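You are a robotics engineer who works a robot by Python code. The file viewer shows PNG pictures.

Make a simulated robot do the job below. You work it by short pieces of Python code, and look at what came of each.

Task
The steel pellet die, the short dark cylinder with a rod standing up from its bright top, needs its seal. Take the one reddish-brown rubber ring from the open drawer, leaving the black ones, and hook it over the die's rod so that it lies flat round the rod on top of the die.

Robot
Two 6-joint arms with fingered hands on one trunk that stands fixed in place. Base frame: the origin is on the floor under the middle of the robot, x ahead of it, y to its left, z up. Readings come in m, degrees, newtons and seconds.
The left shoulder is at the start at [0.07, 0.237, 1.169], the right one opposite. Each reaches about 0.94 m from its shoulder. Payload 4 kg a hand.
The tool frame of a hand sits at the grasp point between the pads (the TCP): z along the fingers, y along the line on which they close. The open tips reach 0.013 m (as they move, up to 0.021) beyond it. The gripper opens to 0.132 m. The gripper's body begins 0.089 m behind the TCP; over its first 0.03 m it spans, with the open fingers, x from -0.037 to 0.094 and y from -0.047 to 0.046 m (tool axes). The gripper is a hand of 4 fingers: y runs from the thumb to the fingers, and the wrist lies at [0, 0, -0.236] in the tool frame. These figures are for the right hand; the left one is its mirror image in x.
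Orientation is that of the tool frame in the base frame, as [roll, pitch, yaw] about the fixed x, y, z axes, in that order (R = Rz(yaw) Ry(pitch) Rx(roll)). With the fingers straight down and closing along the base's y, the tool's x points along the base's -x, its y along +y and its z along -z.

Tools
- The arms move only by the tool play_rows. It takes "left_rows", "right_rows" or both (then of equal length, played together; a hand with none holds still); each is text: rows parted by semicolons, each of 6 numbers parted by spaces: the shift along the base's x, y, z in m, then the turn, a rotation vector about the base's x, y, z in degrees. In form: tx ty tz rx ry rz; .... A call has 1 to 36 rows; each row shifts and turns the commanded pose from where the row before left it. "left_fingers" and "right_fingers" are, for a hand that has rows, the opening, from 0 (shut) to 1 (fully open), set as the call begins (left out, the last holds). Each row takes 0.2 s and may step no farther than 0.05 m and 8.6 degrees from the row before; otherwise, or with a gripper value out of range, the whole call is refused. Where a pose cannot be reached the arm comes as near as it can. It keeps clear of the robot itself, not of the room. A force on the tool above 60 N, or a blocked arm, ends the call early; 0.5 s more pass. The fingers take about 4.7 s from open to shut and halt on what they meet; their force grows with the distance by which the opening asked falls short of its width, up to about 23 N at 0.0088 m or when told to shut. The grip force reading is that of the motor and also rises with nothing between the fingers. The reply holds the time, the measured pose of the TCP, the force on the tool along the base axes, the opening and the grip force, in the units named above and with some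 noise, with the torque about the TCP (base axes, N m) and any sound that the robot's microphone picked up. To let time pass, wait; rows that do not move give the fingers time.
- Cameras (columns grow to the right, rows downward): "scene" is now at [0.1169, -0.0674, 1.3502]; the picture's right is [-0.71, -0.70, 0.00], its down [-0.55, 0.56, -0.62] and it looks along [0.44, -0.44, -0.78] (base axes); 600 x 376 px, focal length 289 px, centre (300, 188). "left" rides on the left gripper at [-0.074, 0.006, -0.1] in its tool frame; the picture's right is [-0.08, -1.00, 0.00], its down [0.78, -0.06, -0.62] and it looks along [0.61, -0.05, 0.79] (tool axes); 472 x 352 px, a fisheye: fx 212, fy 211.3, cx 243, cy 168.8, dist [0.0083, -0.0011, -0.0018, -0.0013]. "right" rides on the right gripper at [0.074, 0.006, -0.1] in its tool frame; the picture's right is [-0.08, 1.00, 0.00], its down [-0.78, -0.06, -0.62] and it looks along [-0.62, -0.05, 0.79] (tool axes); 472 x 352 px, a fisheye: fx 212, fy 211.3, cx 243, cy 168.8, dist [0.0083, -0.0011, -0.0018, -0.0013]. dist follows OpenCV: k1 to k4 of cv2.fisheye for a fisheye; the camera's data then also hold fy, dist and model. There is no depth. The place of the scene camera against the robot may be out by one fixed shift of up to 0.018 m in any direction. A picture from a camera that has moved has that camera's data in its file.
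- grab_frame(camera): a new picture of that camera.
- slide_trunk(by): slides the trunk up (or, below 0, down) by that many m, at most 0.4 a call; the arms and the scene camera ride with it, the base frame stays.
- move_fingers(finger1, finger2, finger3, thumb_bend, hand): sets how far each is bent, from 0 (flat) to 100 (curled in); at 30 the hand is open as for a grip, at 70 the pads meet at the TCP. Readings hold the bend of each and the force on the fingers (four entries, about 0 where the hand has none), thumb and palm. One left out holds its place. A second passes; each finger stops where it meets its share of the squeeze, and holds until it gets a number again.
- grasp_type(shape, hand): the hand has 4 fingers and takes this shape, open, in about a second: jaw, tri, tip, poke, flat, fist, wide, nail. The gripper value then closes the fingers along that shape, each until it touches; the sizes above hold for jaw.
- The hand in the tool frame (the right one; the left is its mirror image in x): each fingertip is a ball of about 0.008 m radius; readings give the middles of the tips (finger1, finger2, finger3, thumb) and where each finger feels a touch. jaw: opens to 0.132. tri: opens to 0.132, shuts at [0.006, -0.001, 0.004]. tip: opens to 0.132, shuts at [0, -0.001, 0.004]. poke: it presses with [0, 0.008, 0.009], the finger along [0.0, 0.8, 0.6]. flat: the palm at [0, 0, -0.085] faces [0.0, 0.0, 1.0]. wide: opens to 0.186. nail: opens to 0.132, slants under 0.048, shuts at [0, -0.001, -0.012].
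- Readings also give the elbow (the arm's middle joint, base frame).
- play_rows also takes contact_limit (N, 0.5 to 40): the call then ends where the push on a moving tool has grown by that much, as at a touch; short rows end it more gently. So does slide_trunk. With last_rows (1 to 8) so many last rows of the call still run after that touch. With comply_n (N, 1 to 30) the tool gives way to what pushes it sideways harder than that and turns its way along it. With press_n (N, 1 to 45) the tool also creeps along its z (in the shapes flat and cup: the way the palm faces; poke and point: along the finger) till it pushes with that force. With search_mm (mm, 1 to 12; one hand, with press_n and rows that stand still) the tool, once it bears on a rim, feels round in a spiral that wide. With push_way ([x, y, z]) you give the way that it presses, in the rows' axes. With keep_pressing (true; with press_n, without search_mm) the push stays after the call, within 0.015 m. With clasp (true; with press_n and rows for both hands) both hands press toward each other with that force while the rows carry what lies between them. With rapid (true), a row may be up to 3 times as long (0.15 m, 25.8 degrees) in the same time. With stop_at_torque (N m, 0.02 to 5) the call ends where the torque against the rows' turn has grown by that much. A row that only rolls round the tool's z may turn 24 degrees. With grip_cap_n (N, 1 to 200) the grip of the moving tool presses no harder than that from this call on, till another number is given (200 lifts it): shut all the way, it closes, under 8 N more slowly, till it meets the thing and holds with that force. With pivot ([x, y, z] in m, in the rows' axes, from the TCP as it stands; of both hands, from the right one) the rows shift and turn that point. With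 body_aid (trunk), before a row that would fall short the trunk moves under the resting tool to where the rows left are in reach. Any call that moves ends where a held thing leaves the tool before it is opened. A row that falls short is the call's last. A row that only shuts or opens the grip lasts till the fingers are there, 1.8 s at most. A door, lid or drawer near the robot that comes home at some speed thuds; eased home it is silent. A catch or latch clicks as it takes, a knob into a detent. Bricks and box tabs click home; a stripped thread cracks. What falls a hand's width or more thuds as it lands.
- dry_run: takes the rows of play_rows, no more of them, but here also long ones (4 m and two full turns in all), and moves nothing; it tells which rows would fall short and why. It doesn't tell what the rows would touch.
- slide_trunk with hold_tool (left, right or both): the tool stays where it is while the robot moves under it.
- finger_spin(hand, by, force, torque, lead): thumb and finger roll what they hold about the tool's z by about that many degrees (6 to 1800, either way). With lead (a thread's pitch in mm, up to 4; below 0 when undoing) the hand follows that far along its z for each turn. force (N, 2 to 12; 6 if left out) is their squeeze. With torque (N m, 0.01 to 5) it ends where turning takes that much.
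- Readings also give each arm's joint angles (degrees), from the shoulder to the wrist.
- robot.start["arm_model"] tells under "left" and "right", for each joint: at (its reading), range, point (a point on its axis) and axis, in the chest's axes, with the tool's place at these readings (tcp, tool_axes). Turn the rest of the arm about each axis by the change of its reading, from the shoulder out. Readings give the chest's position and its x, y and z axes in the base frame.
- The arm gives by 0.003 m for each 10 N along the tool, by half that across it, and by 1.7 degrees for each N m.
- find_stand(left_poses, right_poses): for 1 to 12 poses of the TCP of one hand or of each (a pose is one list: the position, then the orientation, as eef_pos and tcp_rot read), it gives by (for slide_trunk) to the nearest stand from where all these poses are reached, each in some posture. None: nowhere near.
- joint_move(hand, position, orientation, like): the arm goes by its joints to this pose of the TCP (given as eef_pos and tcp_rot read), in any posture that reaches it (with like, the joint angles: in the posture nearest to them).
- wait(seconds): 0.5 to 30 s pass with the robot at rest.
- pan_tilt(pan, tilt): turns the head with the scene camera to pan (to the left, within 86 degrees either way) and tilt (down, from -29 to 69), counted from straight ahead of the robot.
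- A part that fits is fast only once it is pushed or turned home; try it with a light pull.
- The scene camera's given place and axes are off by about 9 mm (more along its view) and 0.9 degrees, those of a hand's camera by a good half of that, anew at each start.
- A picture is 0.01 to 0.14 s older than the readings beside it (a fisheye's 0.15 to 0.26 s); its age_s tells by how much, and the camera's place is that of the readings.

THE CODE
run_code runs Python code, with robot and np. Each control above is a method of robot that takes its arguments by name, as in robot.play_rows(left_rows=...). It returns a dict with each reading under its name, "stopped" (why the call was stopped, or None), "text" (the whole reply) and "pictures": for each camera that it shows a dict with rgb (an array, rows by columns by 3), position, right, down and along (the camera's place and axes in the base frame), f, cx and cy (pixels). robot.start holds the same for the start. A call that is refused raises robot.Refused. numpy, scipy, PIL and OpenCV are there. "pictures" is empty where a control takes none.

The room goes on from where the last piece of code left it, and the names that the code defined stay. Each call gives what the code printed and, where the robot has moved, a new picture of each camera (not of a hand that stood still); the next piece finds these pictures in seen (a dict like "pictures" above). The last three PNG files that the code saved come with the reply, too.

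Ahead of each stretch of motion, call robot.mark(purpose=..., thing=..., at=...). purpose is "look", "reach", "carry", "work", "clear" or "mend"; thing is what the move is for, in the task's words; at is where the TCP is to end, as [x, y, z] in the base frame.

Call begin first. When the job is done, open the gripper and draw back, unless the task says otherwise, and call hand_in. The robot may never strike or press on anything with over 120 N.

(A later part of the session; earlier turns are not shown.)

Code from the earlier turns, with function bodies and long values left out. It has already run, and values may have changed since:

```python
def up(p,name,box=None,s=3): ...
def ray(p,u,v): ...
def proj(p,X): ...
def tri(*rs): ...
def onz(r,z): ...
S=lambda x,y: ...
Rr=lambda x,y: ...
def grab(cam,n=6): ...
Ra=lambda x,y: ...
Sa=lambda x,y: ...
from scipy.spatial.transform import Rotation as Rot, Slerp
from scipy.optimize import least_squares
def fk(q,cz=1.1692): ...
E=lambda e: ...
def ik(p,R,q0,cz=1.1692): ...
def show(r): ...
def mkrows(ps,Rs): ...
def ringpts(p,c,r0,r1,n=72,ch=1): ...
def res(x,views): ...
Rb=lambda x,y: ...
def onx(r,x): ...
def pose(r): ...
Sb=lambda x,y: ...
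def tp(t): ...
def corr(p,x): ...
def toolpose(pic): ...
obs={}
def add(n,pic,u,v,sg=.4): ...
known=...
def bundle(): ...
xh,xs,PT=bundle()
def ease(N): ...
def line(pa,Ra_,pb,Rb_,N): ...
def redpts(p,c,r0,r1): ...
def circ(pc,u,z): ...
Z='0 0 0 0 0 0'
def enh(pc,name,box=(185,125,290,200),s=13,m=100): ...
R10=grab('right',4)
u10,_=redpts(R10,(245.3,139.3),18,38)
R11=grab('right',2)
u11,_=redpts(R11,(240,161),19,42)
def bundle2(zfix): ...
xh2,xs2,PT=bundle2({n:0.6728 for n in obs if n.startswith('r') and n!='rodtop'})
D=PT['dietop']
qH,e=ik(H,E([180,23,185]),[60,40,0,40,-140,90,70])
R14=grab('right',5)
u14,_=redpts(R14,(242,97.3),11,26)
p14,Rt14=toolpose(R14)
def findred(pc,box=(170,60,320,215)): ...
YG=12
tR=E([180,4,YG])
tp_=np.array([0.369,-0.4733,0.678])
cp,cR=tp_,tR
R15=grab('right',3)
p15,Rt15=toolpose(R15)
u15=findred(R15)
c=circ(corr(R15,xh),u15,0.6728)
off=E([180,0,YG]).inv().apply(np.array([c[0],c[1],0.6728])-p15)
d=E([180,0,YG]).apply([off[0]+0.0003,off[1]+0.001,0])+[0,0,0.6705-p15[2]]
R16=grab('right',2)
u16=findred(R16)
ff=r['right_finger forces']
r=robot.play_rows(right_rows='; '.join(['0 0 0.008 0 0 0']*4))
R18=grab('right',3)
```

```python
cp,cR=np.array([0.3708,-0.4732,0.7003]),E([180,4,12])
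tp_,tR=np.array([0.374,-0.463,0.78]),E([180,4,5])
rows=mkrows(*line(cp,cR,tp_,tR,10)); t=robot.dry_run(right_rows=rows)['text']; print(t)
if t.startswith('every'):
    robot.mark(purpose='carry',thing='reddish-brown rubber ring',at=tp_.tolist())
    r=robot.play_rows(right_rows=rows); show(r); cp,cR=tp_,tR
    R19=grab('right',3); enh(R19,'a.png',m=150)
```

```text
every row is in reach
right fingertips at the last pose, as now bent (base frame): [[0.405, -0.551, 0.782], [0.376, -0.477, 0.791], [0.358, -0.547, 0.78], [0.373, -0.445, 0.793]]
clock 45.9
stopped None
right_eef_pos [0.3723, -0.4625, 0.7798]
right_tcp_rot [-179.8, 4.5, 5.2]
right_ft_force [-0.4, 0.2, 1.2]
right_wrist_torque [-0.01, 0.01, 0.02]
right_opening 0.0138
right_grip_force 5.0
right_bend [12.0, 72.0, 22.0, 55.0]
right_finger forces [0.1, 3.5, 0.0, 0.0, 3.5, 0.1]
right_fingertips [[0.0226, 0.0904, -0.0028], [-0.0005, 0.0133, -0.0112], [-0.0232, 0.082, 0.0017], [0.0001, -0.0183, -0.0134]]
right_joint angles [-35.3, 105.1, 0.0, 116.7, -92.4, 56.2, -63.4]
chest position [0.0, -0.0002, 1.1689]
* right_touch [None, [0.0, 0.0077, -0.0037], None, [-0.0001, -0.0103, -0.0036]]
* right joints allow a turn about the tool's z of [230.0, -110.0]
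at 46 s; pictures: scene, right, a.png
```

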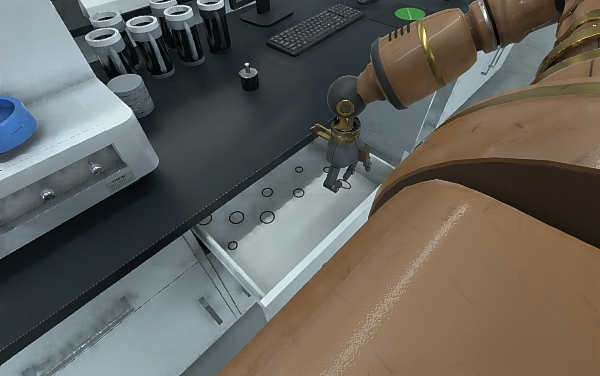

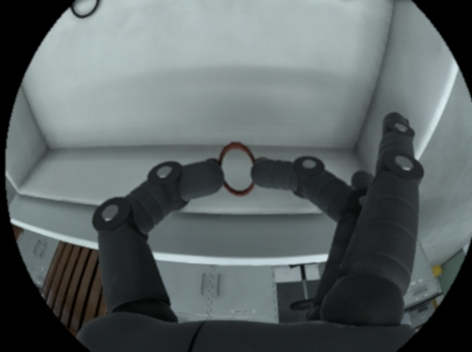

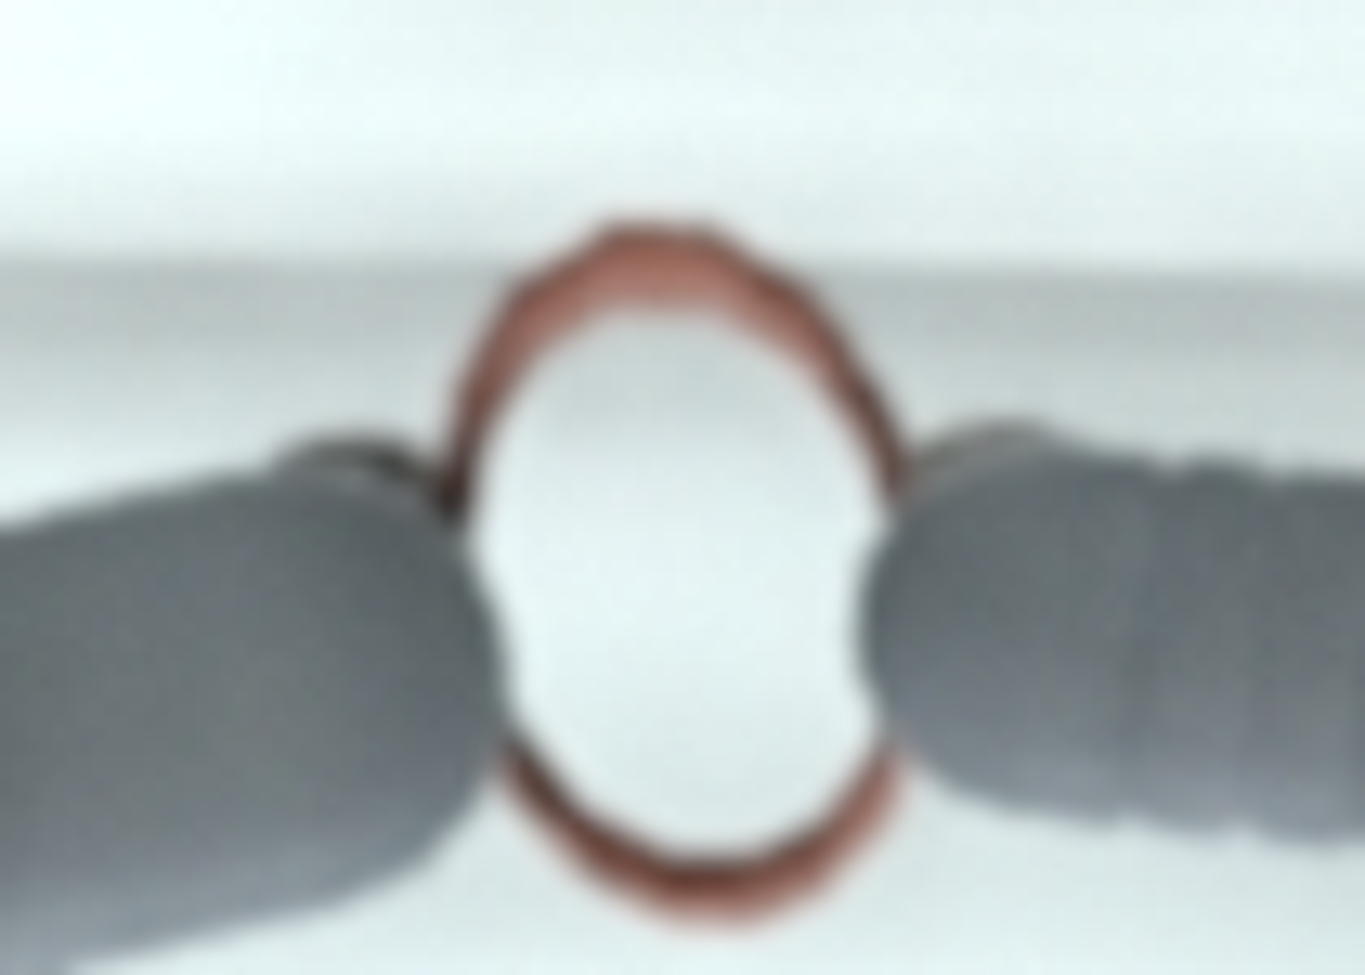

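```python
top=np.array([0.42,-0.456,0.945]); N=10; s=ease(N)
ps=[cp+(top-cp)*np.array([t**1.3,1-(1-t)**2,t]) for t in s]
Rs=[Rot.from_euler('y',2*np.sin(np.pi*t*0.85),degrees=True)*E([180,4*(1-t),5-60*t]) for t in s]
q=np.array(r['right_joint angles'])
for a,b in zip(ps,Rs):
    q,e=ik(a,b,q); print(a,q.round(0),round(e,4))
rowsUp=mkrows(ps,Rs); t=robot.dry_run(right_rows=rowsUp)['text']; print(t)
H=D+[-0.015,0,0.075]; qH,e=ik(H,E([180,23,185]),qH); print(H,qH,e)
for tt in np.linspace(0,1,8):
    a,b,pts=fk(q+(qH-q)*tt); print(a,Rot.from_matrix(b).as_euler('xyz',degrees=True).round(0),a+b@[0.023,0.1,0.006],pts[3])
if t.startswith('every'):
    robot.mark(purpose='carry',thing='reddish-brown rubber ring',at=H.tolist())
    r=robot.play_rows(right_rows=rowsUp); show(r)
    if r['stopped'] is None and r['right_finger forces'][1]>2:
        r=robot.joint_move(hand='right',position=H.tolist(),orientation=[180,23,-175],like=qH.tolist()); show(r)
        cp,cR=H.copy(),E([180,23,185])
    R20=grab('right',6); S20=grab('scene',6); up(R20,'a.png',None,3); up(S20,'b.png',(200,10,320,110),10)
```

```text
[ 0.374 -0.463  0.78 ] [-35. 105.   0. 117. -93.  56. -63.] 0.0
[ 0.3751 -0.4622  0.7892] [-32. 102.   0. 117. -94.  60. -61.] 0.0
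[ 0.3785 -0.4609  0.8075] [-25.  97.   0. 118. -94.  68. -55.] 0.0
[ 0.3827 -0.4597  0.8258] [-18.  90.   0. 118. -96.  78. -50.] 0.0004
[ 0.3875 -0.4586  0.8442] [-15.  90.   0. 118. -95.  80. -43.] 0.001
[ 0.3927 -0.4577  0.8625] [-12.  90.   0. 118. -93.  83. -37.] 0.0011
[ 0.3983 -0.4571  0.8808] [ -9.  90.   0. 118. -92.  85. -30.] 0.0007
[ 0.4041 -0.4565  0.8992] [ -8.  94.   0. 118. -89.  83. -23.] 0.0
[ 0.4103 -0.4562  0.9175] [ -8.  99.   0. 118. -85.  80. -17.] 0.0
[ 0.4167 -0.456   0.9358] [ -8. 103.   0. 118. -81.  78. -11.] 0.0
[ 0.42  -0.456  0.945] [ -8. 105.   0. 118. -79.  77.  -8.] 0.0
every row is in reach
right fingertips at the last pose, as now bent (base frame): [[0.359, -0.527, 0.949], [0.409, -0.463, 0.956], [0.339, -0.484, 0.944], [0.435, -0.446, 0.958]]
[ 0.7648 -0.5165  0.9685] [  66.2339   27.8512    0.       46.5599 -158.2499   93.8314   66.74  ] 2.7620900051840925e-16
[ 0.42  -0.456  0.945] [179.   1. -55.] [ 0.3512 -0.5322  0.9401] [ 0.1145 -0.5822  1.2596]
[ 0.4897 -0.5285  0.9782] [-168.   -5.  -76.] [ 0.4027 -0.5769  0.9529] [ 0.1004 -0.594   1.1981]
[ 0.5366 -0.5967  0.9991] [-157.   -1.  -97.] [ 0.4451 -0.6102  0.9543] [ 0.1105 -0.5926  1.1358]
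[ 0.5731 -0.6469  0.9995] [-152.    8. -116.] [ 0.4896 -0.6238  0.9442] [ 0.1433 -0.5779  1.0818]
[ 0.612  -0.6672  0.9835] [-154.   18. -133.] [ 0.5437 -0.6122  0.9299] [ 0.1942 -0.5504  1.0443]
[ 0.6598 -0.6508  0.9637] [-163.   25. -150.] [ 0.6079 -0.5727  0.9216] [ 0.2555 -0.5113  1.0289]
[ 0.714  -0.5982  0.9551] [-173.   26. -165.] [ 0.6761 -0.5066  0.9282] [ 0.3182 -0.4619  1.038 ]
[ 0.7648 -0.5165  0.9685] [-180.   23. -175.] [ 0.7373 -0.4185  0.9539] [ 0.373  -0.4041  1.0705]
clock 48.4
stopped None
right_eef_pos [0.4204, -0.4553, 0.946]
right_tcp_rot [179.2, 0.6, -55.3]
right_ft_force [-0.1, 0.4, 0.2]
right_wrist_torque [0.01, 0.03, 0.0]
right_opening 0.0128
right_grip_force 5.0
right_bend [13.0, 72.0, 22.0, 54.0]
right_finger forces [0.0, 4.1, 0.0, 0.1, 4.1, 0.0]
right_fingertips [[0.0226, 0.0904, -0.0028], [0.0, 0.013, -0.0119], [-0.0232, 0.082, 0.0017], [-0.0001, -0.0176, -0.0123]]
right_joint angles [-8.1, 106.1, 0.0, 117.4, -78.7, 76.3, -7.7]
chest position [0.0004, 0.0011, 1.1699]
* right_touch [None, [0.0003, 0.0077, -0.0039], None, [0.0, -0.0121, -0.0029]]
* right joints allow a turn about the tool's z of [180.0, -160.0]
Traceback (most recent call last):
  File "code39", line 16, in <module>
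    r=robot.joint_move(hand='right',position=H.tolist(),orientation=[180,23,-175],like=qH.tolist()); show(r)
Refused: it found no way there; nothing moved
at 48 s; pictures: scene, right
```

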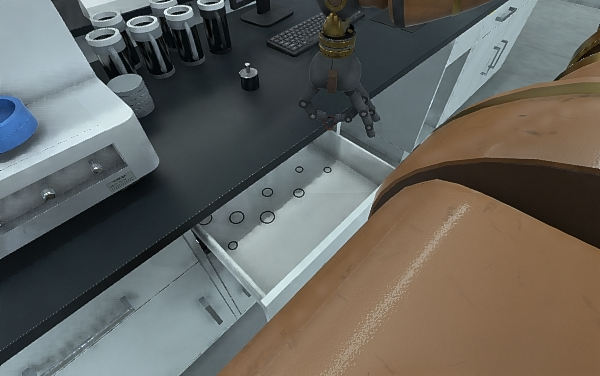

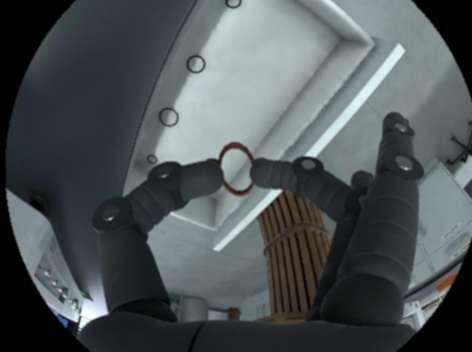

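```python
for nm,pp in (('H',H),('over',D+[0,0,0.035]),('low',D+[0,0,0.008])):
  for yaw in (-175,-165):
    print(nm,yaw,[(th,robot.find_stand(right_poses=[pp.tolist()+[180,th,yaw]])['text']) for th in (20,22,24,27,30)])
qn=np.array(r['right_joint angles'])
M=np.array([0.66,-0.52,0.985]); RM=E([180,14,-150]); qM,e=ik(M,RM,qH); print(qM,e)
for tt in np.linspace(0,1,8):
    a,b,pts=fk(qn+(qM-qn)*tt); print(a,Rot.from_matrix(b).as_euler('xyz',degrees=True).round(0),a+b@[0.023,0.1,0.006],pts[3])
```

```text
H -175 [(20, 'by: None'), (22, 'by: None'), (24, 'by: 0.0'), (27, 'by: 0.0'), (30, 'by: 0.0')]
H -165 [(20, 'by: None'), (22, 'by: None'), (24, 'by: None'), (27, 'by: 0.0'), (30, 'by: 0.0')]
over -175 [(20, 'by: None'), (22, 'by: None'), (24, 'by: None'), (27, 'by: None'), (30, 'by: 0.0')]
over -165 [(20, 'by: None'), (22, 'by: None'), (24, 'by: None'), (27, 'by: None'), (30, 'by: None')]
low -175 [(20, 'by: None'), (22, 'by: None'), (24, 'by: None'), (27, 'by: None'), (30, 'by: 0.0')]
low -165 [(20, 'by: None'), (22, 'by: None'), (24, 'by: None'), (27, 'by: None'), (30, 'by: None')]
[  57.5042   35.9213    0.       64.718  -145.7431  115.       47.9928] 0.0013867671874468032
[ 0.4204 -0.4559  0.9469] [179.   1. -55.] [ 0.3512 -0.5317  0.9419] [ 0.1153 -0.581   1.2635]
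[ 0.4672 -0.5136  0.9726] [-173.   -4.  -70.] [ 0.3827 -0.5695  0.9557] [ 0.1008 -0.5931  1.2081]
[ 0.5004 -0.5647  0.9887] [-165.   -4.  -87.] [ 0.4068 -0.5955  0.9593] [ 0.1057 -0.5942  1.151 ]
[ 0.5271 -0.6017  0.9922] [-161.    0. -102.] [ 0.4317 -0.6044  0.9539] [ 0.1294 -0.5845  1.0988]
[ 0.5545 -0.618   0.9856] [-161.    7. -116.] [ 0.4632 -0.5933  0.9452] [ 0.1692 -0.5641  1.0578]
[ 0.5868 -0.6095  0.9762] [-165.   12. -129.] [ 0.5029 -0.5616  0.9411] [ 0.2204 -0.5337  1.0327]
[ 0.6237 -0.576   0.9732] [-172.   15. -141.] [ 0.548  -0.5108  0.9489] [ 0.2769 -0.4942  1.0265]
[ 0.6605 -0.5204  0.9845] [-180.   14. -150.] [ 0.5926 -0.4441  0.9728] [ 0.332  -0.4469  1.04  ]
at 48 s; pictures: scene
```

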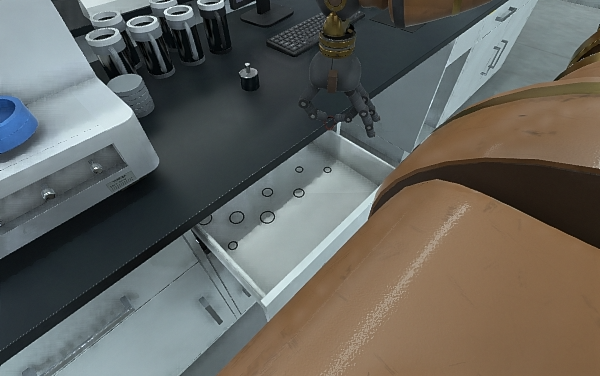

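```python
H=D+[-0.012,0,0.072]
for yaw in (170,174,178):
    print(yaw,[(th,robot.find_stand(right_poses=[(D+[0.003,0,dz]).tolist()+[180,th,yaw] for dz in (0.008,0.035)])['text'],ik(D+[0.003,0,0.02],E([180,th,yaw]),qH)[0][4].round(0)) for th in (25,27,29)])
TH,YW=28,174
qH,e=ik(H,E([180,TH,YW]),qH); print(qH,e)
for tt in np.linspace(0,1,8):
    a,b,pts=fk(qn+(qH-qn)*tt); print(a,Rot.from_matrix(b).as_euler('xyz',degrees=True).round(0),a+b@[0.023,0.1,0.006])
robot.mark(purpose='carry',thing='reddish-brown rubber ring',at=H.tolist())
r=robot.joint_move(hand='right',position=H.tolist(),orientation=[180,TH,YW],like=qH.tolist()); show(r)
cp,cR=H.copy(),E([180,TH,YW])
R20=grab('right',6); S20=grab('scene',6); up(R20,'a.png',None,3); up(S20,'b.png',(200,10,320,110),10)
```

```text
170 [(25, 'by: None', np.float64(-164.0)), (27, 'by: 0.0', np.float64(-163.0)), (29, 'by: 0.0', np.float64(-162.0))]
174 [(25, 'by: None', np.float64(-162.0)), (27, 'by: 0.0', np.float64(-161.0)), (29, 'by: 0.0', np.float64(-159.0))]
178 [(25, 'by: None', np.float64(-160.0)), (27, 'by: None', np.float64(-159.0)), (29, 'by: 0.0', np.float64(-157.0))]
[  59.6752   27.9935    0.       56.8881 -159.2024   91.0938   80.3665] 1.9663006427285426e-16
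[ 0.4204 -0.4559  0.9469] [179.   1. -55.] [ 0.3512 -0.5317  0.9419]
[ 0.486  -0.5192  0.973 ] [-168.   -4.  -76.] [ 0.3982 -0.5667  0.9483]
[ 0.5341 -0.5786  0.9898] [-157.   -1.  -98.] [ 0.4421 -0.5903  0.9456]
[ 0.5738 -0.6232  0.991 ] [-152.    9. -117.] [ 0.4911 -0.5974  0.9355]
[ 0.6145 -0.643   0.979 ] [-153.   19. -136.] [ 0.5501 -0.5846  0.9241]
[ 0.662  -0.6318  0.963 ] [-161.   27. -154.] [ 0.6187 -0.5498  0.9188]
[ 0.7154 -0.5883  0.9552] [-172.   30. -172.] [ 0.6918 -0.4926  0.9259]
[ 0.7678 -0.5165  0.9655] [180.  28. 174.] [ 0.7608 -0.4152  0.9494]
Traceback (most recent call last):
  File "code41", line 10, in <module>
    r=robot.joint_move(hand='right',position=H.tolist(),orientation=[180,TH,YW],like=qH.tolist()); show(r)
Refused: it found no way there; nothing moved
at 48 s; pictures: scene
```

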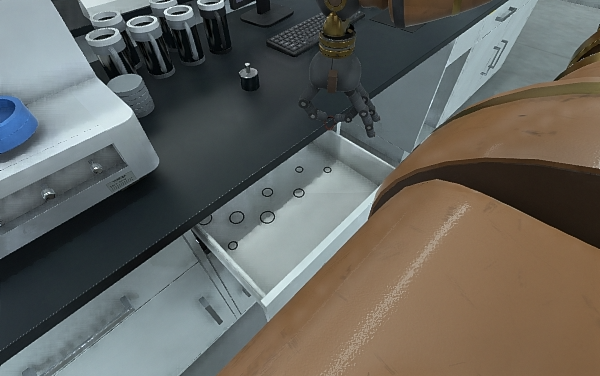

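```python
N=22; s=ease(N)
F=[fk(qn+(qH-qn)*t) for t in s]
rowsJ=mkrows([f[0] for f in F],[Rot.from_matrix(f[1]) for f in F]); print(robot.dry_run(right_rows=rowsJ)['text'])
cp,cR=top.copy(),Rs[-1]
print(robot.dry_run(right_rows=mkrows(*line(cp,cR,H,E([180,TH,YW]),20)))['text'])
for M,e_ in (([0.52,-0.48,0.965],[180,0,-90]),([0.58,-0.49,0.965],[180,3,-110]),([0.47,-0.48,0.955],[180,0,-80])):
    qM,e=ik(np.array(M),E(e_),[30,55,0,95,-120,105,10]); print(qM,e)
    for tt in np.linspace(0,1,6):
        a,b,pts=fk(qn+(qM-qn)*tt); print('  ',a,Rot.from_matrix(b).as_euler('xyz',degrees=True).round(0))
```

```text
every row is in reach
right fingertips at the last pose, as now bent (base frame): [[0.755, -0.424, 0.955], [0.763, -0.503, 0.974], [0.796, -0.437, 0.972], [0.76, -0.534, 0.974]]
right hand would fall short: row 17, 18, 19, 20 (row 17: joint 2 at its end (1 is at the shoulder); short by 0.006 m and 2.0 degrees; another posture of the arm reaches the last pose; with body_aid the robot looks for a place from which the rows are in reach)
right fingertips at the last pose, as now bent (base frame): [[0.755, -0.424, 0.958], [0.763, -0.503, 0.977], [0.797, -0.437, 0.975], [0.76, -0.534, 0.977]]
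[  26.993    57.8338    0.      103.5895 -114.1094  115.       14.3335] 0.033481454889644886
   [ 0.4204 -0.4559  0.9469] [179.   1. -55.]
   [ 0.4363 -0.48    0.9541] [-178.   -1.  -62.]
   [ 0.4519 -0.4968  0.957 ] [-175.   -2.  -69.]
   [ 0.4688 -0.5042  0.9568] [-173.   -1.  -77.]
   [ 0.4876 -0.5008  0.9561] [-172.    0.  -84.]
   [ 0.5084 -0.4856  0.9577] [-172.    3.  -90.]
[  36.4321   47.6166    0.       90.9907 -125.6338  115.       24.3801] 0.04206424257161278
   [ 0.4204 -0.4559  0.9469] [179.   1. -55.]
   [ 0.4527 -0.4962  0.9592] [-175.   -3.  -67.]
   [ 0.4803 -0.5252  0.9626] [-170.   -2.  -79.]
   [ 0.5081 -0.5372  0.9589] [-167.    1.  -90.]
   [ 0.5389 -0.5281  0.9532] [-168.    5. -101.]
   [ 0.5729 -0.4962  0.9531] [-171.   10. -109.]
[  20.9975   64.5334    0.      108.9434 -107.2119  115.        9.4528] 0.012048365271964791
   [ 0.4204 -0.4559  0.9469] [179.   1. -55.]
   [ 0.4268 -0.4735  0.9514] [-179.   -0.  -60.]
   [ 0.4339 -0.4857  0.953 ] [-178.   -1.  -65.]
   [ 0.4425 -0.4917  0.9528] [-177.   -1.  -70.]
   [ 0.4529 -0.4906  0.9522] [-177.   -0.  -75.]
   [ 0.4648 -0.4822  0.9529] [-177.    1.  -80.]
at 48 s; pictures: scene
```

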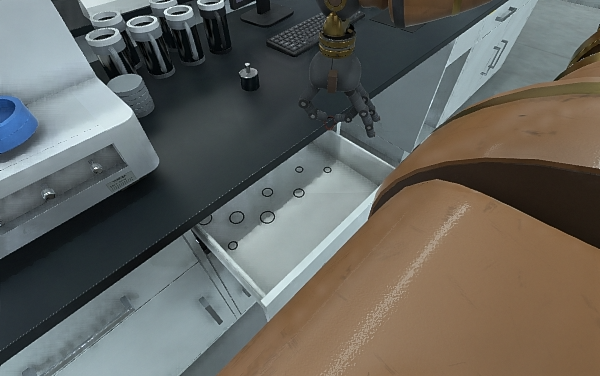

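```python
RJ=rowsJ.split('; ')
robot.mark(purpose='carry',thing='reddish-brown rubber ring',at=H.tolist())
r=robot.play_rows(right_rows='; '.join(RJ[:11])); show(r)
if r['stopped'] is None and r['right_joint angles'][1]<88:
    R20a=grab('right',4)
    r=robot.play_rows(right_rows='; '.join(RJ[11:])); show(r)
    cp,cR=H.copy(),E([180,TH,YW])
    up(R20a,'c.png',None,3)
R20=grab('right',6); S20=grab('scene',6); up(R20,'a.png',None,3); up(S20,'b.png',(200,10,320,110),10)
```

```text
clock 51.2
stopped None
right_eef_pos [0.5934, -0.6363, 0.9852]
right_tcp_rot [-151.6, 13.7, -126.2]
right_ft_force [0.3, 0.7, 0.5]
right_wrist_torque [0.0, 0.03, -0.01]
right_opening 0.0128
right_grip_force 4.6
right_bend [13.0, 72.0, 22.0, 54.0]
right_finger forces [0.1, 4.1, 0.0, 0.0, 4.1, 0.0]
right_fingertips [[0.0226, 0.0904, -0.0028], [0.0, 0.013, -0.0119], [-0.0232, 0.082, 0.0017], [-0.0001, -0.0176, -0.0123]]
right_joint angles [25.3, 67.1, 0.0, 87.5, -119.1, 83.4, 36.4]
chest position [0.0005, -0.0001, 1.1678]
* right_touch [None, [0.0008, 0.0071, -0.0037], None, [0.0006, -0.0116, -0.0024]]
* right joints allow a turn about the tool's z of [130.0, -200.0]
clock 53.8
stopped None
right_eef_pos [0.768, -0.5173, 0.9619]
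right_tcp_rot [-179.2, 27.8, 174.7]
right_ft_force [0.0, 0.2, 0.6]
right_wrist_torque [0.03, 0.0, -0.01]
right_opening 0.0128
right_grip_force 4.7
right_bend [13.0, 72.0, 22.0, 54.0]
right_finger forces [0.0, 4.1, 0.1, 0.0, 4.0, 0.0]
right_fingertips [[0.0226, 0.0904, -0.0028], [0.0, 0.013, -0.0119], [-0.0232, 0.082, 0.0017], [-0.0001, -0.0176, -0.0123]]
right_joint angles [59.5, 27.8, 0.0, 56.9, -159.8, 91.0, 79.9]
chest position [0.0007, -0.0001, 1.1678]
* right_touch [None, [0.001, 0.0068, -0.0037], None, [-0.0003, -0.0122, -0.0026]]
* right joints allow a turn about the tool's z of [90.0, -250.0]
at 54 s; pictures: scene, right, c.png, a.png, b.png
```

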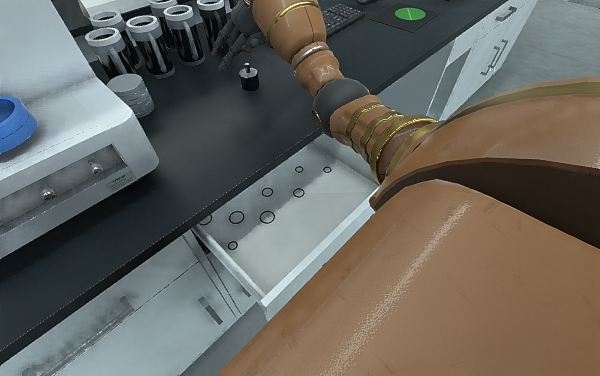

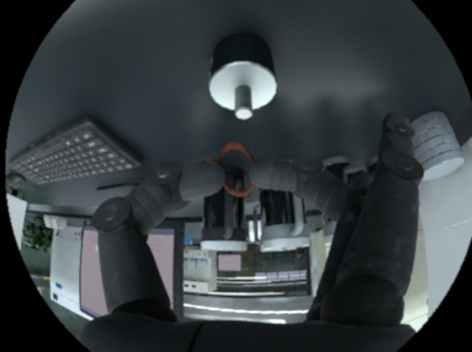

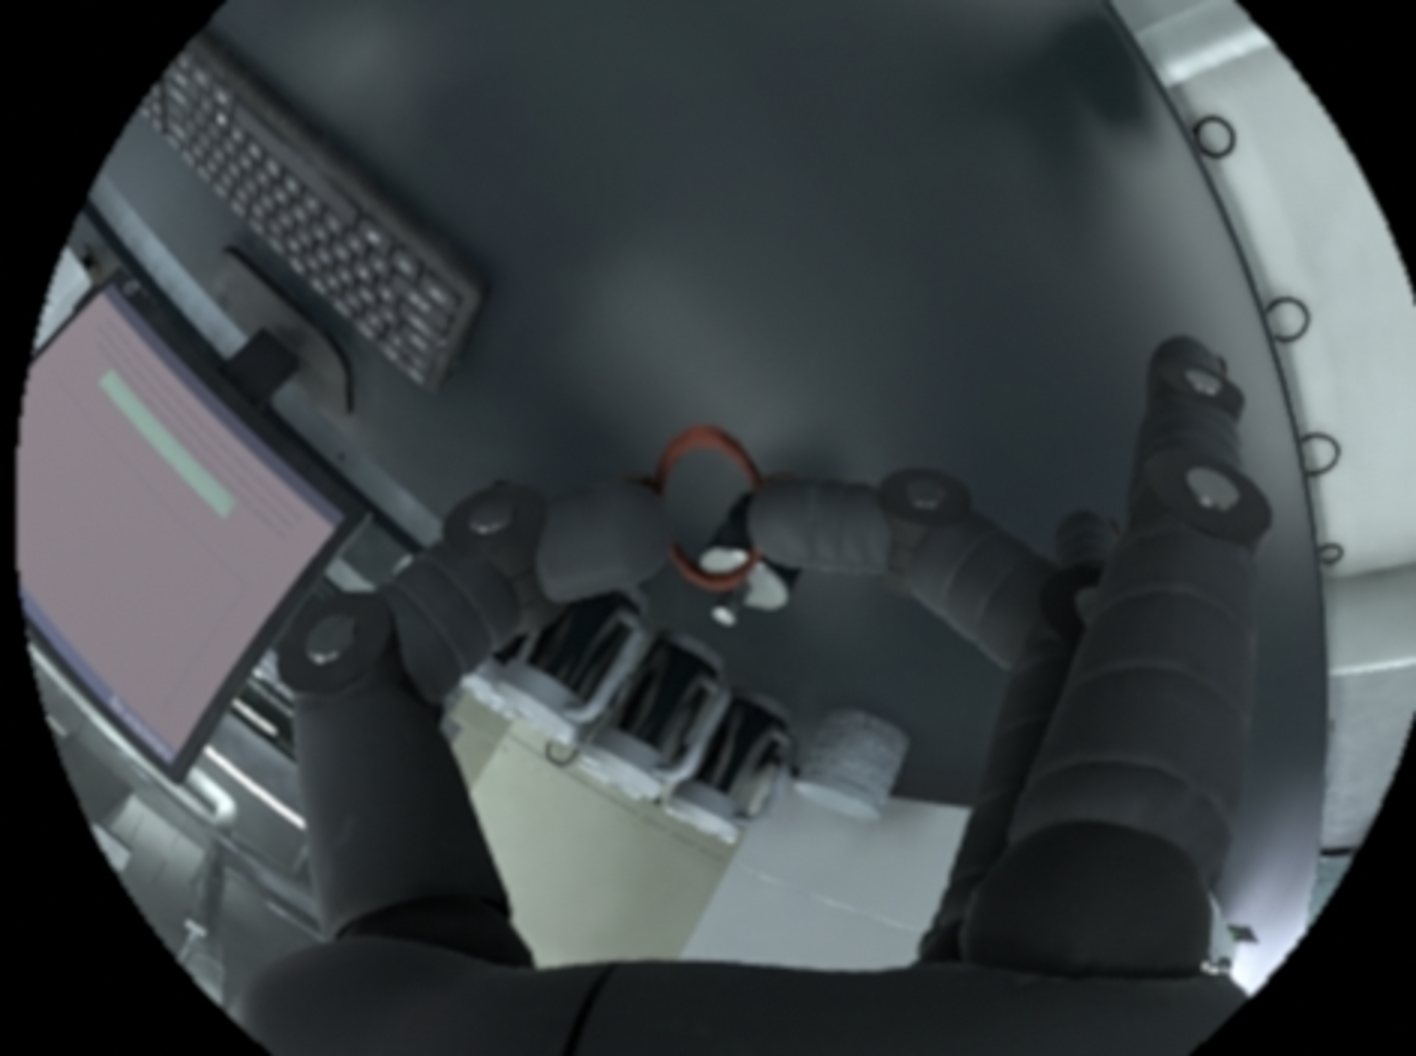

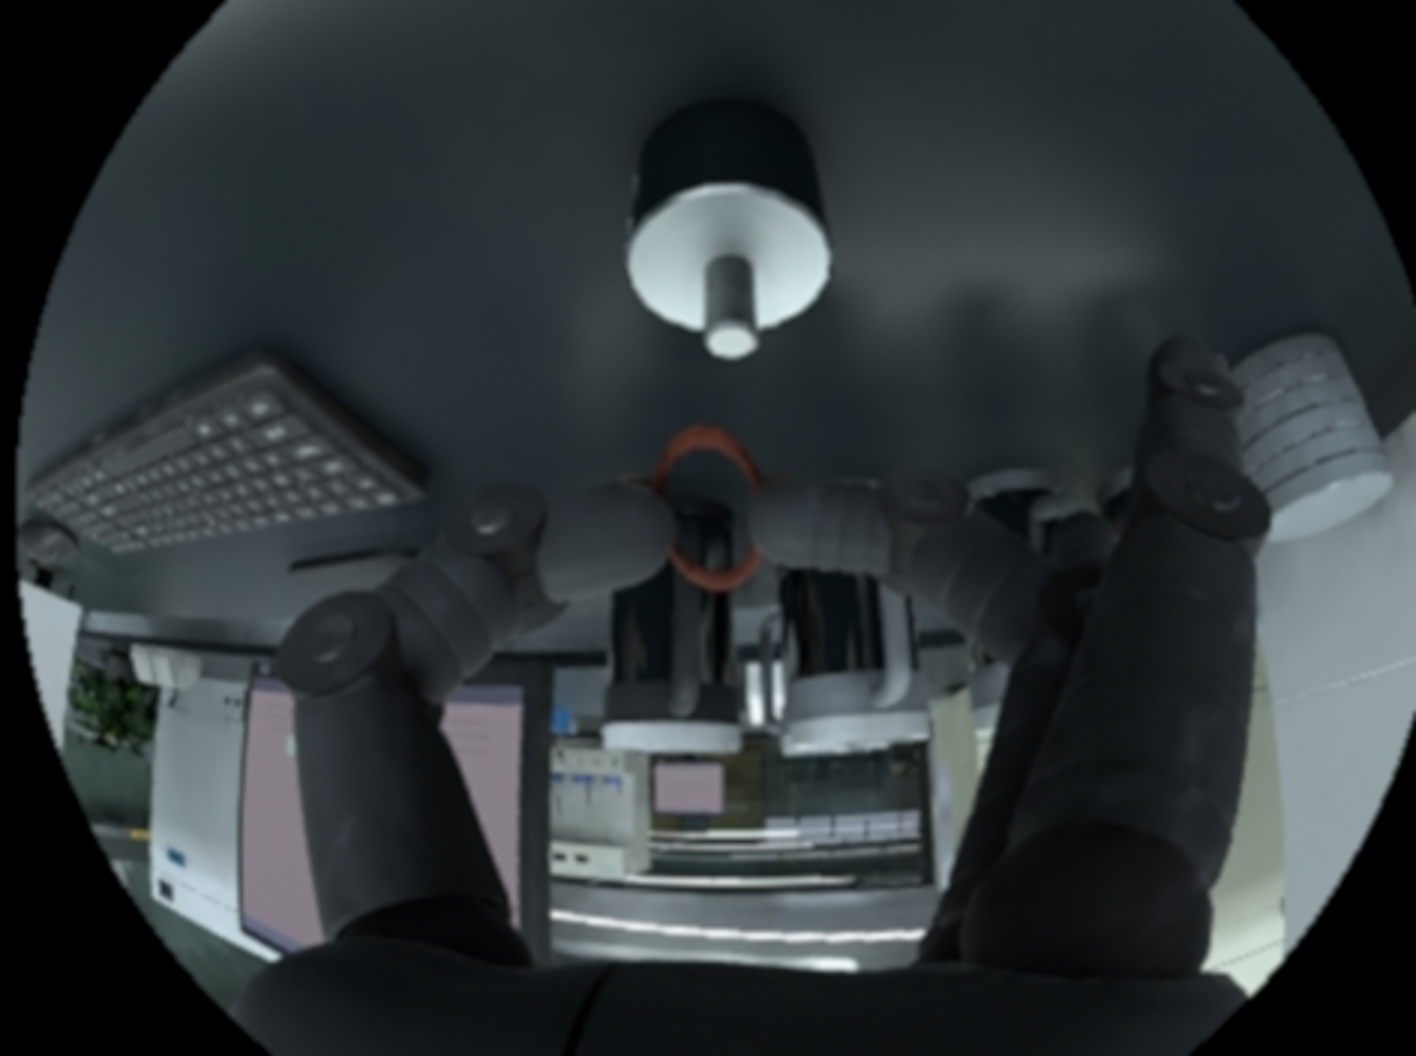

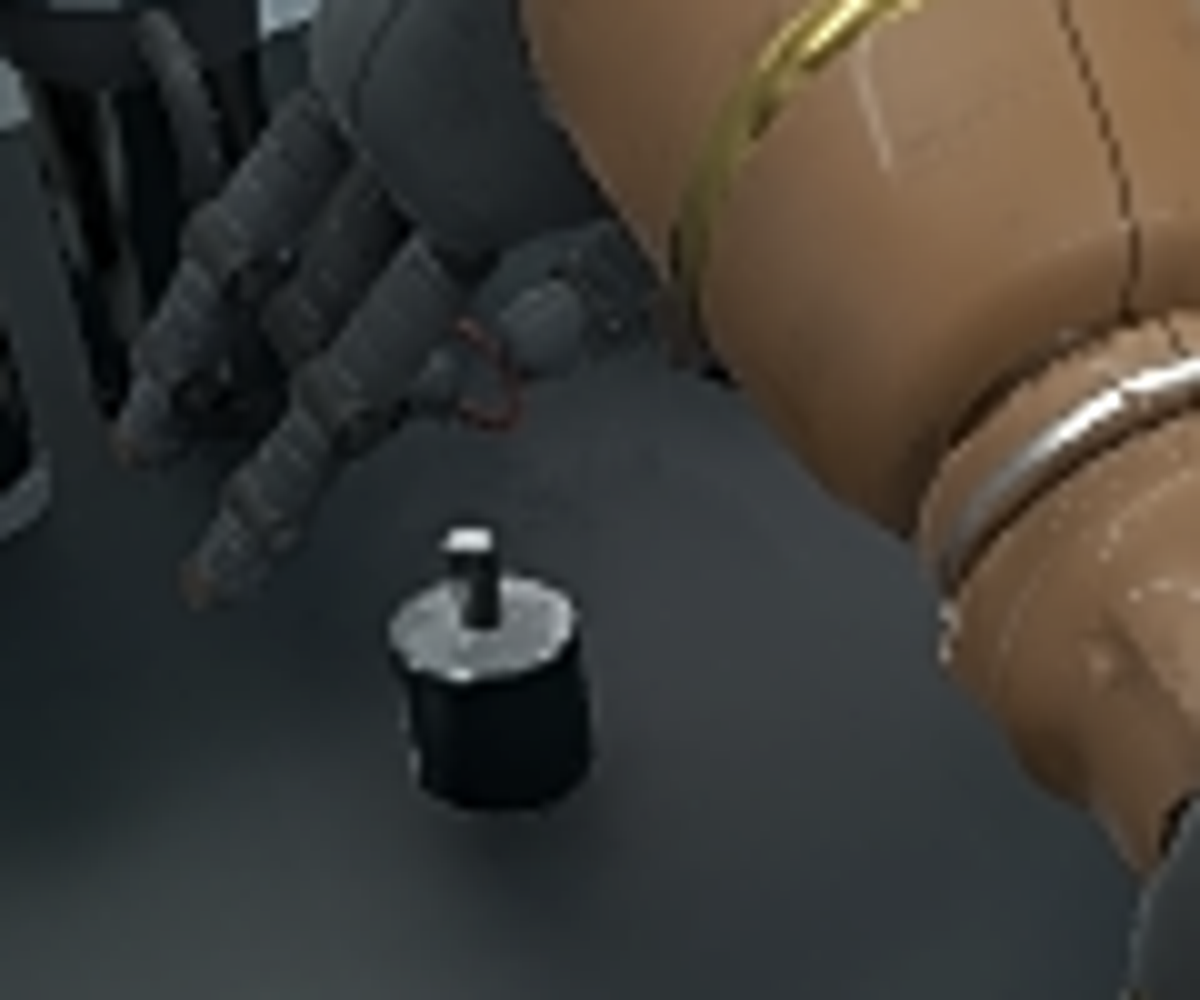

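```python
add('rodtop',R20,731/3,340/3,.8); add('rodtop',R20a,724/3,615.5/3,.8); add('dietop',R20,729.5/3,263/3,.9); add('dietop',R20a,745/3,580/3,1)
add('rodtop',S20,200+46.8,10+53.9,.5); add('dietop',S20,200+48.4,10+62.7,.5)
p20,Rt20=toolpose(R20); print(p20,Rt20.as_euler('xyz',degrees=True))
def ringpose(pc,x,near,far):
    p,R=toolpose(pc); C=corr(pc,x)
    (o,a),(o,b)=ray(C,*near),ray(C,*far); o=R.inv().apply(o-p); a=R.inv().apply(a); b=R.inv().apply(b)
    def f(l):
        A=o+l[0]*a;B=o+l[1]*b; t=A[0]/(A[0]-B[0]); return [np.linalg.norm(A-B)-0.0378,(A+(B-A)*t)[2]+0.003]
    l=least_squares(f,[0.11,0.135],xtol=1e-12,ftol=1e-12,gtol=1e-15).x
    return o+l[0]*a,o+l[1]*b
A,B=ringpose(R20,xh2,(704/3,437/3),(717/3,581/3)); print(A,B,(A+B)/2,np.degrees(np.arctan2(A[2]-B[2],A[0]-B[0])))
print('scene pred',[(proj(corr(S20,xs2),p20+Rt20.apply(t))-[200,10])*10 for t in (A,B,[0,-0.018,-0.013],[0.0226,0.0904,-0.0028],[-0.0232,0.082,0.0017])])
known.append((S20,p20+Rt20.apply([0,-0.018,-0.013]),(200+53.3,10+33.7),.8))
xh3,xs3,PT=bundle2({n:0.6728 for n in obs if n.startswith('r') and n!='rodtop'})
print(PT['dietop'],PT['rodtop'])
print(tri(ray(corr(R20,xh3),731/3,340/3),ray(corr(R20a,xh3),724/3,615.5/3)))
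C=corr(R20,xh3)
print('rod dia',np.linalg.norm(onz(ray(C,706/3,340/3),PT['rodtop'][2])-onz(ray(C,756/3,340/3),PT['rodtop'][2])),'die dia',np.linalg.norm(onz(ray(C,628/3,261/3),PT['dietop'][2])-onz(ray(C,830/3,259/3),PT['dietop'][2])))
up(R20,'a.png',(190,50,300,210),8)
```

```text
[ 0.7682 -0.517   0.9616] [-179.4168   27.7268  174.4383]
[ 0.013  -0.002  -0.0038] [-0.0248 -0.0029 -0.0014] [-0.0059 -0.0024 -0.0026] -3.703629836221978
scene pred [array([508.6243, 430.6641]), array([431.2166, 325.0464]), array([535.8731, 348.5022]), array([227.4231, 582.8627]), array([156.1655, 442.1856])]
rms 0.4630902781029328 [ 0.002   0.0014  0.004   0.0028  0.0005 -0.0065] [-0.0083  0.0021  0.0128 -0.0016 -0.001   0.008 ]
[ 0.7765 -0.5154  0.8941] [ 0.7769 -0.5156  0.9197]
(array([ 0.7769, -0.5156,  0.9197]), [8.860749383790785e-05, 8.860749383773022e-05])
rod dia 0.011724628092291559 die dia 0.051885918493609254
at 54 s; pictures: a.png
```

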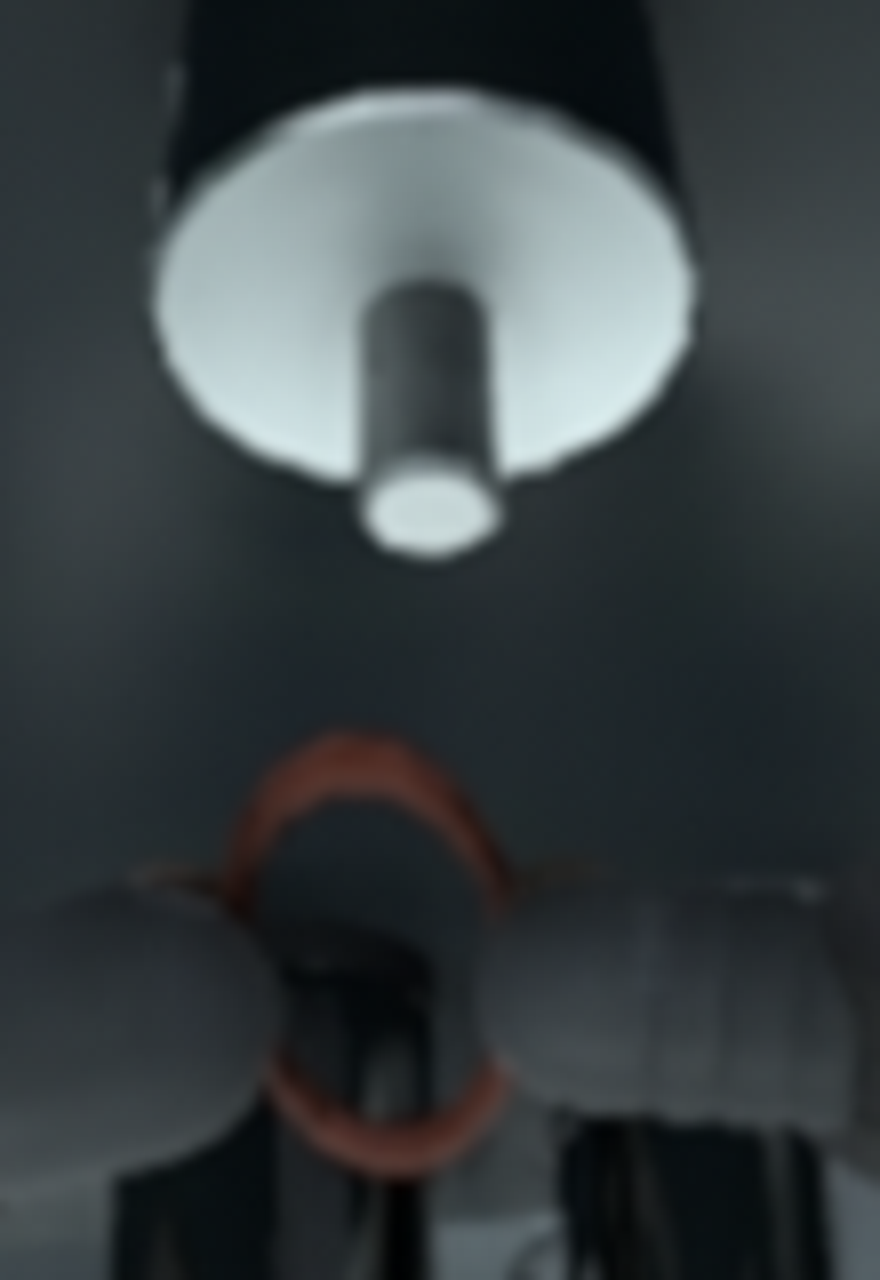

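```python
ROD=PT['rodtop']; A,B=ringpose(R20,xh3,(704/3,437/3),(717/3,581/3)); rc=(A+B)/2; print(rc)
tR=Rot.from_euler('z',174,degrees=True)*Rot.from_euler('y',27,degrees=True)*Rot.from_euler('x',180,degrees=True)
tp_=ROD+[0,0,0.008]-tR.apply(rc)
ps,Rs=line(p20,Rt20,tp_,tR,6); ps=[np.r_[p20[:2]+(tp_-p20)[:2]*(1-(1-t)**2),a[2]] for a,t in zip(ps,ease(6))]
rows=mkrows(ps,Rs); t=robot.dry_run(right_rows=rows+'; 0 0 -0.025 0 0 0')['text']; print(t)
if t.startswith('every'):
    robot.mark(purpose='carry',thing='reddish-brown rubber ring',at=tp_.tolist())
    r=robot.play_rows(right_rows=rows); show(r)
    R21=grab('right',6); S21=grab('scene',6); up(R21,'a.png',(185,95,295,215),10); up(S21,'b.png',(220,35,280,95),16)
    p21,Rt21=toolpose(R21); print(tp_,p21,Rt21.as_euler('xyz',degrees=True),p21+Rt21.apply(rc))
    print((proj(corr(R21,xh3),ROD)-[185,95])*10,(proj(corr(R21,xh3),PT['dietop'])-[185,95])*10)
```

```text
[-0.0059 -0.0023 -0.0026]
every row is in reach
right fingertips at the last pose, as now bent (base frame): [[0.76, -0.42, 0.892], [0.768, -0.499, 0.911], [0.802, -0.433, 0.909], [0.765, -0.53, 0.91]]
clock 55.5
stopped None
right_eef_pos [0.7729, -0.5145, 0.9248]
right_tcp_rot [179.8, 27.3, 174.2]
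right_ft_force [-0.3, 0.1, 0.5]
right_wrist_torque [0.04, 0.01, -0.01]
right_opening 0.0128
right_grip_force 4.8
right_bend [13.0, 72.0, 22.0, 54.0]
right_finger forces [0.0, 4.1, 0.1, 0.0, 4.1, 0.1]
right_fingertips [[0.0226, 0.0904, -0.0028], [0.0, 0.013, -0.0119], [-0.0232, 0.082, 0.0017], [-0.0001, -0.0176, -0.0123]]
right_joint angles [57.5, 27.1, 0.0, 54.1, -159.2, 86.9, 79.8]
chest position [0.0008, -0.0001, 1.1678]
* right_touch [None, [0.0, 0.0069, -0.0038], None, [0.0006, -0.012, -0.0032]]
* right joints allow a turn about the tool's z of [90.0, -250.0]
[ 0.7731 -0.5129  0.9227] [ 0.771  -0.5123  0.9234] [179.6479  27.2253 174.0555] [ 0.7748 -0.515   0.9284]
[514.295  655.4417] [509.8618 310.1132]
at 55 s; pictures: scene, right, a.png, b.png
```

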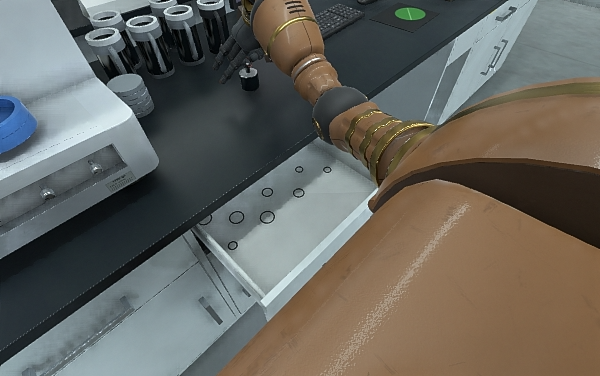

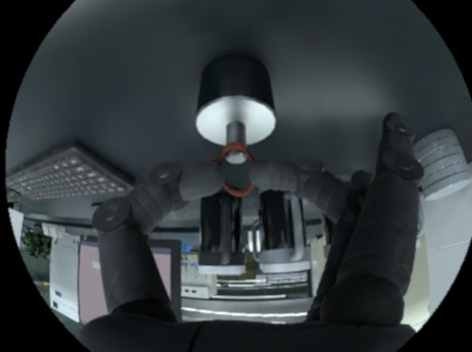

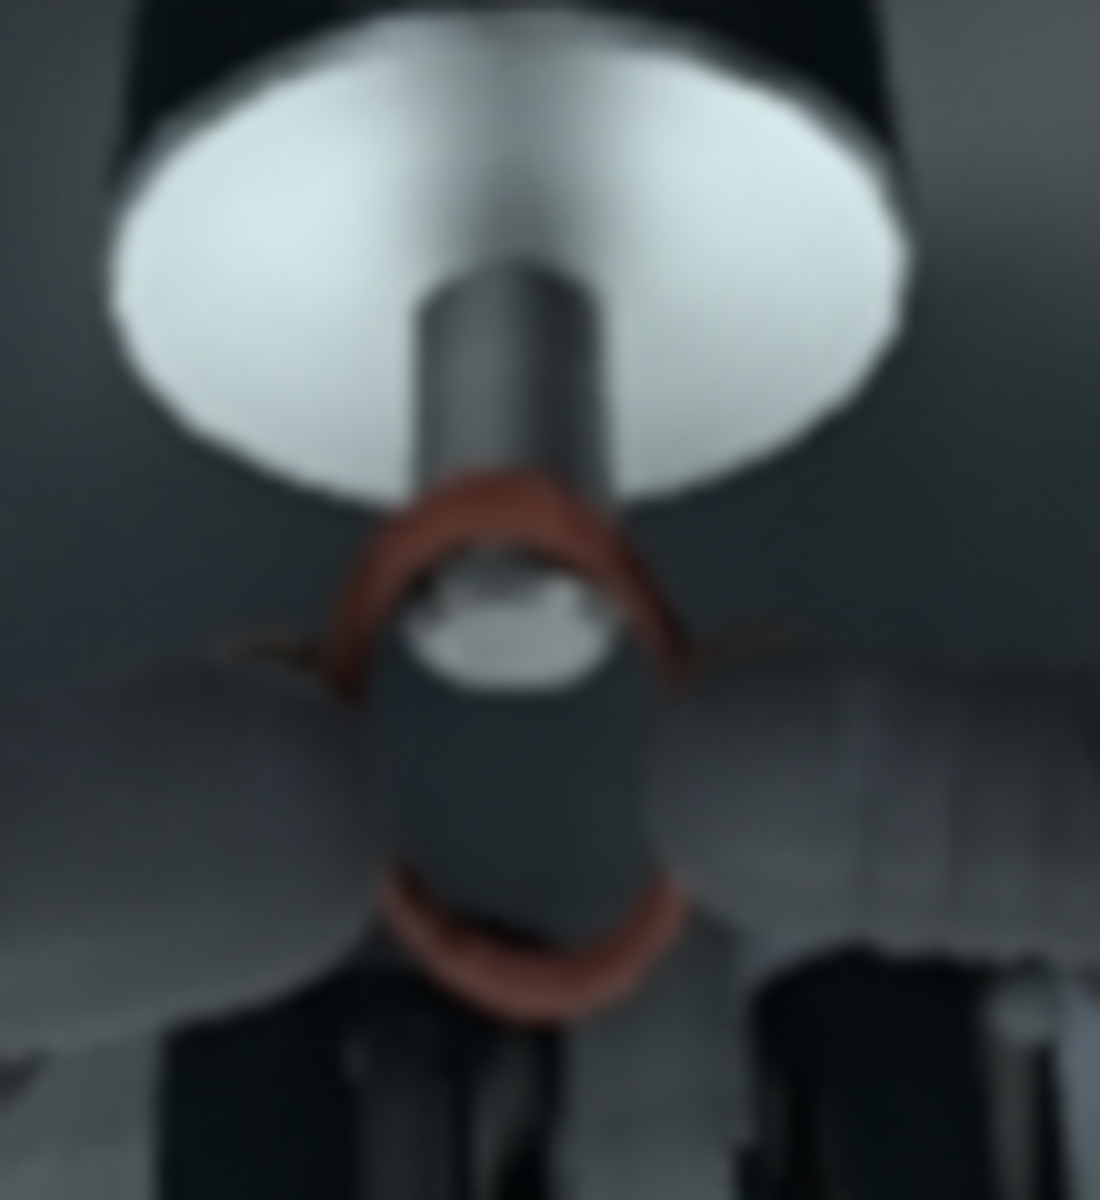

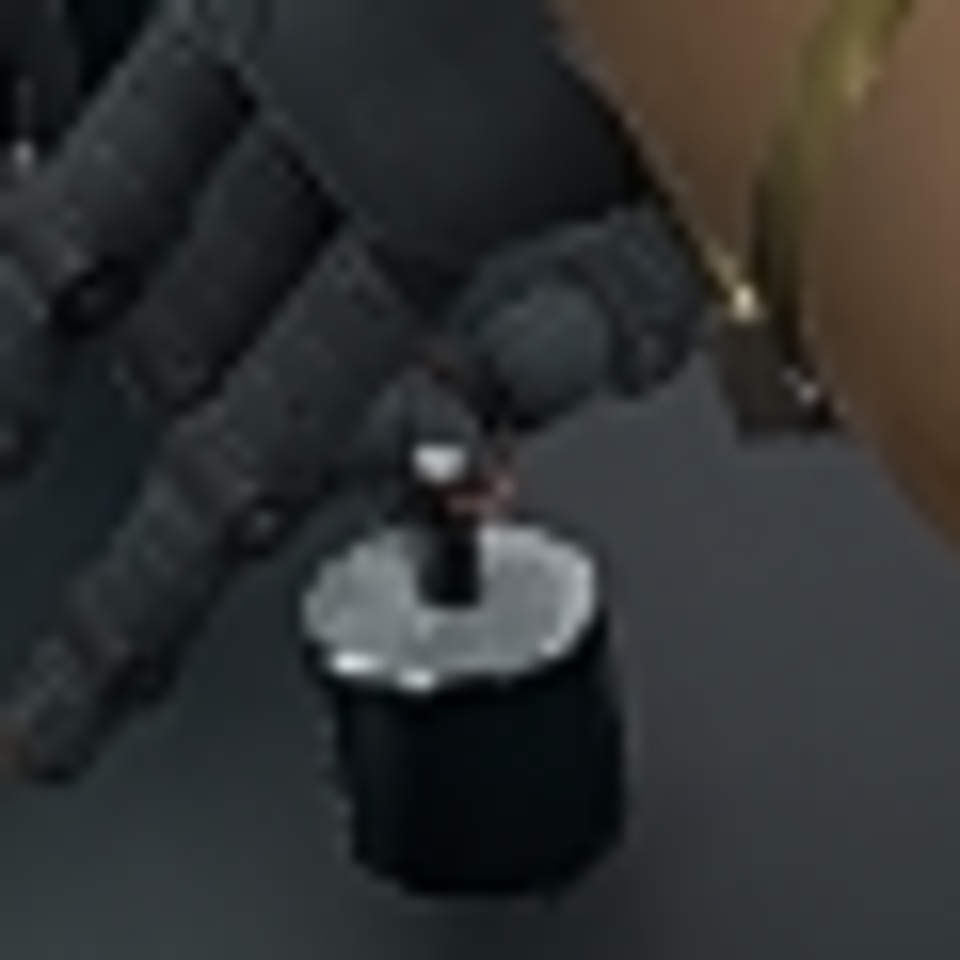

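```python
C=corr(R21,xh3); W=lambda x,y: ray(C,185+x/10,95+y/10)
a,b=onz(W(110,285),0.894),onz(W(911,265),0.894); k=0.0519/np.linalg.norm(a-b)
dt=C['position']+(onz(W(510,292),0.894)-C['position'])*k; rt=onz(W(512,627),dt[2]+0.0256)
ringc=p21+Rt21.apply(rc); print(k,dt,rt,ringc,rt-ringc)
dz=(dt[2]+0.0112)-ringc[2]; print(dz)
assert np.linalg.norm((rt-ringc)[:2])<0.004 and -0.03<dz<-0.018
side=Rt21.apply([0,-0.0004,0])
robot.mark(purpose='carry',thing='reddish-brown rubber ring',at=(tp_+[0,0,dz]).tolist())
n=8
rows='; '.join(['%.5f %.5f %.5f 0 0 0'%(side[0]*(i==0),side[1]*(i==0),dz/n) for i in range(n)])
r=robot.play_rows(right_rows=rows,contact_limit=2.0); show(r)
R22=grab('right',6); S22=grab('scene',6); up(R22,'a.png',(180,110,295,230),10); up(S22,'b.png',(220,40,280,100),16); print(toolpose(R22)[0])
```

```text
0.9922478129142783 [ 0.7739 -0.5149  0.8947] [ 0.7723 -0.5149  0.9203] [ 0.7748 -0.515   0.9284] [-0.0025  0.0002 -0.0081]
-0.022549819897122902
clock 57.4
stopped stopped in row 6 (right hand): the held thing left the tool; the commanded pose is now the measured one
right_eef_pos [0.772, -0.5129, 0.9126]
right_tcp_rot [179.7, 27.1, 174.1]
right_ft_force [-2.2, -2.6, 2.4]
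right_wrist_torque [0.0, -0.03, -0.01]
right_opening 0.004
right_grip_force 5.1
right_bend [3.0, 76.0, 3.0, 89.0]
right_finger forces [0.0, 1.9, 0.0, 0.1, 3.0, 0.1]
right_fingertips [[0.0227, 0.1004, -0.0095], [0.0002, 0.0053, -0.0126], [-0.0238, 0.0994, -0.0103], [-0.0002, -0.0152, -0.0125]]
right_joint angles [56.9, 27.0, 0.0, 53.3, -159.0, 85.9, 79.7]
chest position [0.0001, 0.0001, 1.1678]
* right_touch [None, [-0.0035, -0.0015, -0.0052], None, [-0.0063, -0.0076, -0.0031]]
* right joints allow a turn about the tool's z of [90.0, -250.0]
* stopped in row 6 (right hand) the held thing left the tool; the commanded pose is now the measured one
[ 0.7725 -0.5128  0.9129]
at 57 s; pictures: scene, right, a.png, b.png
```

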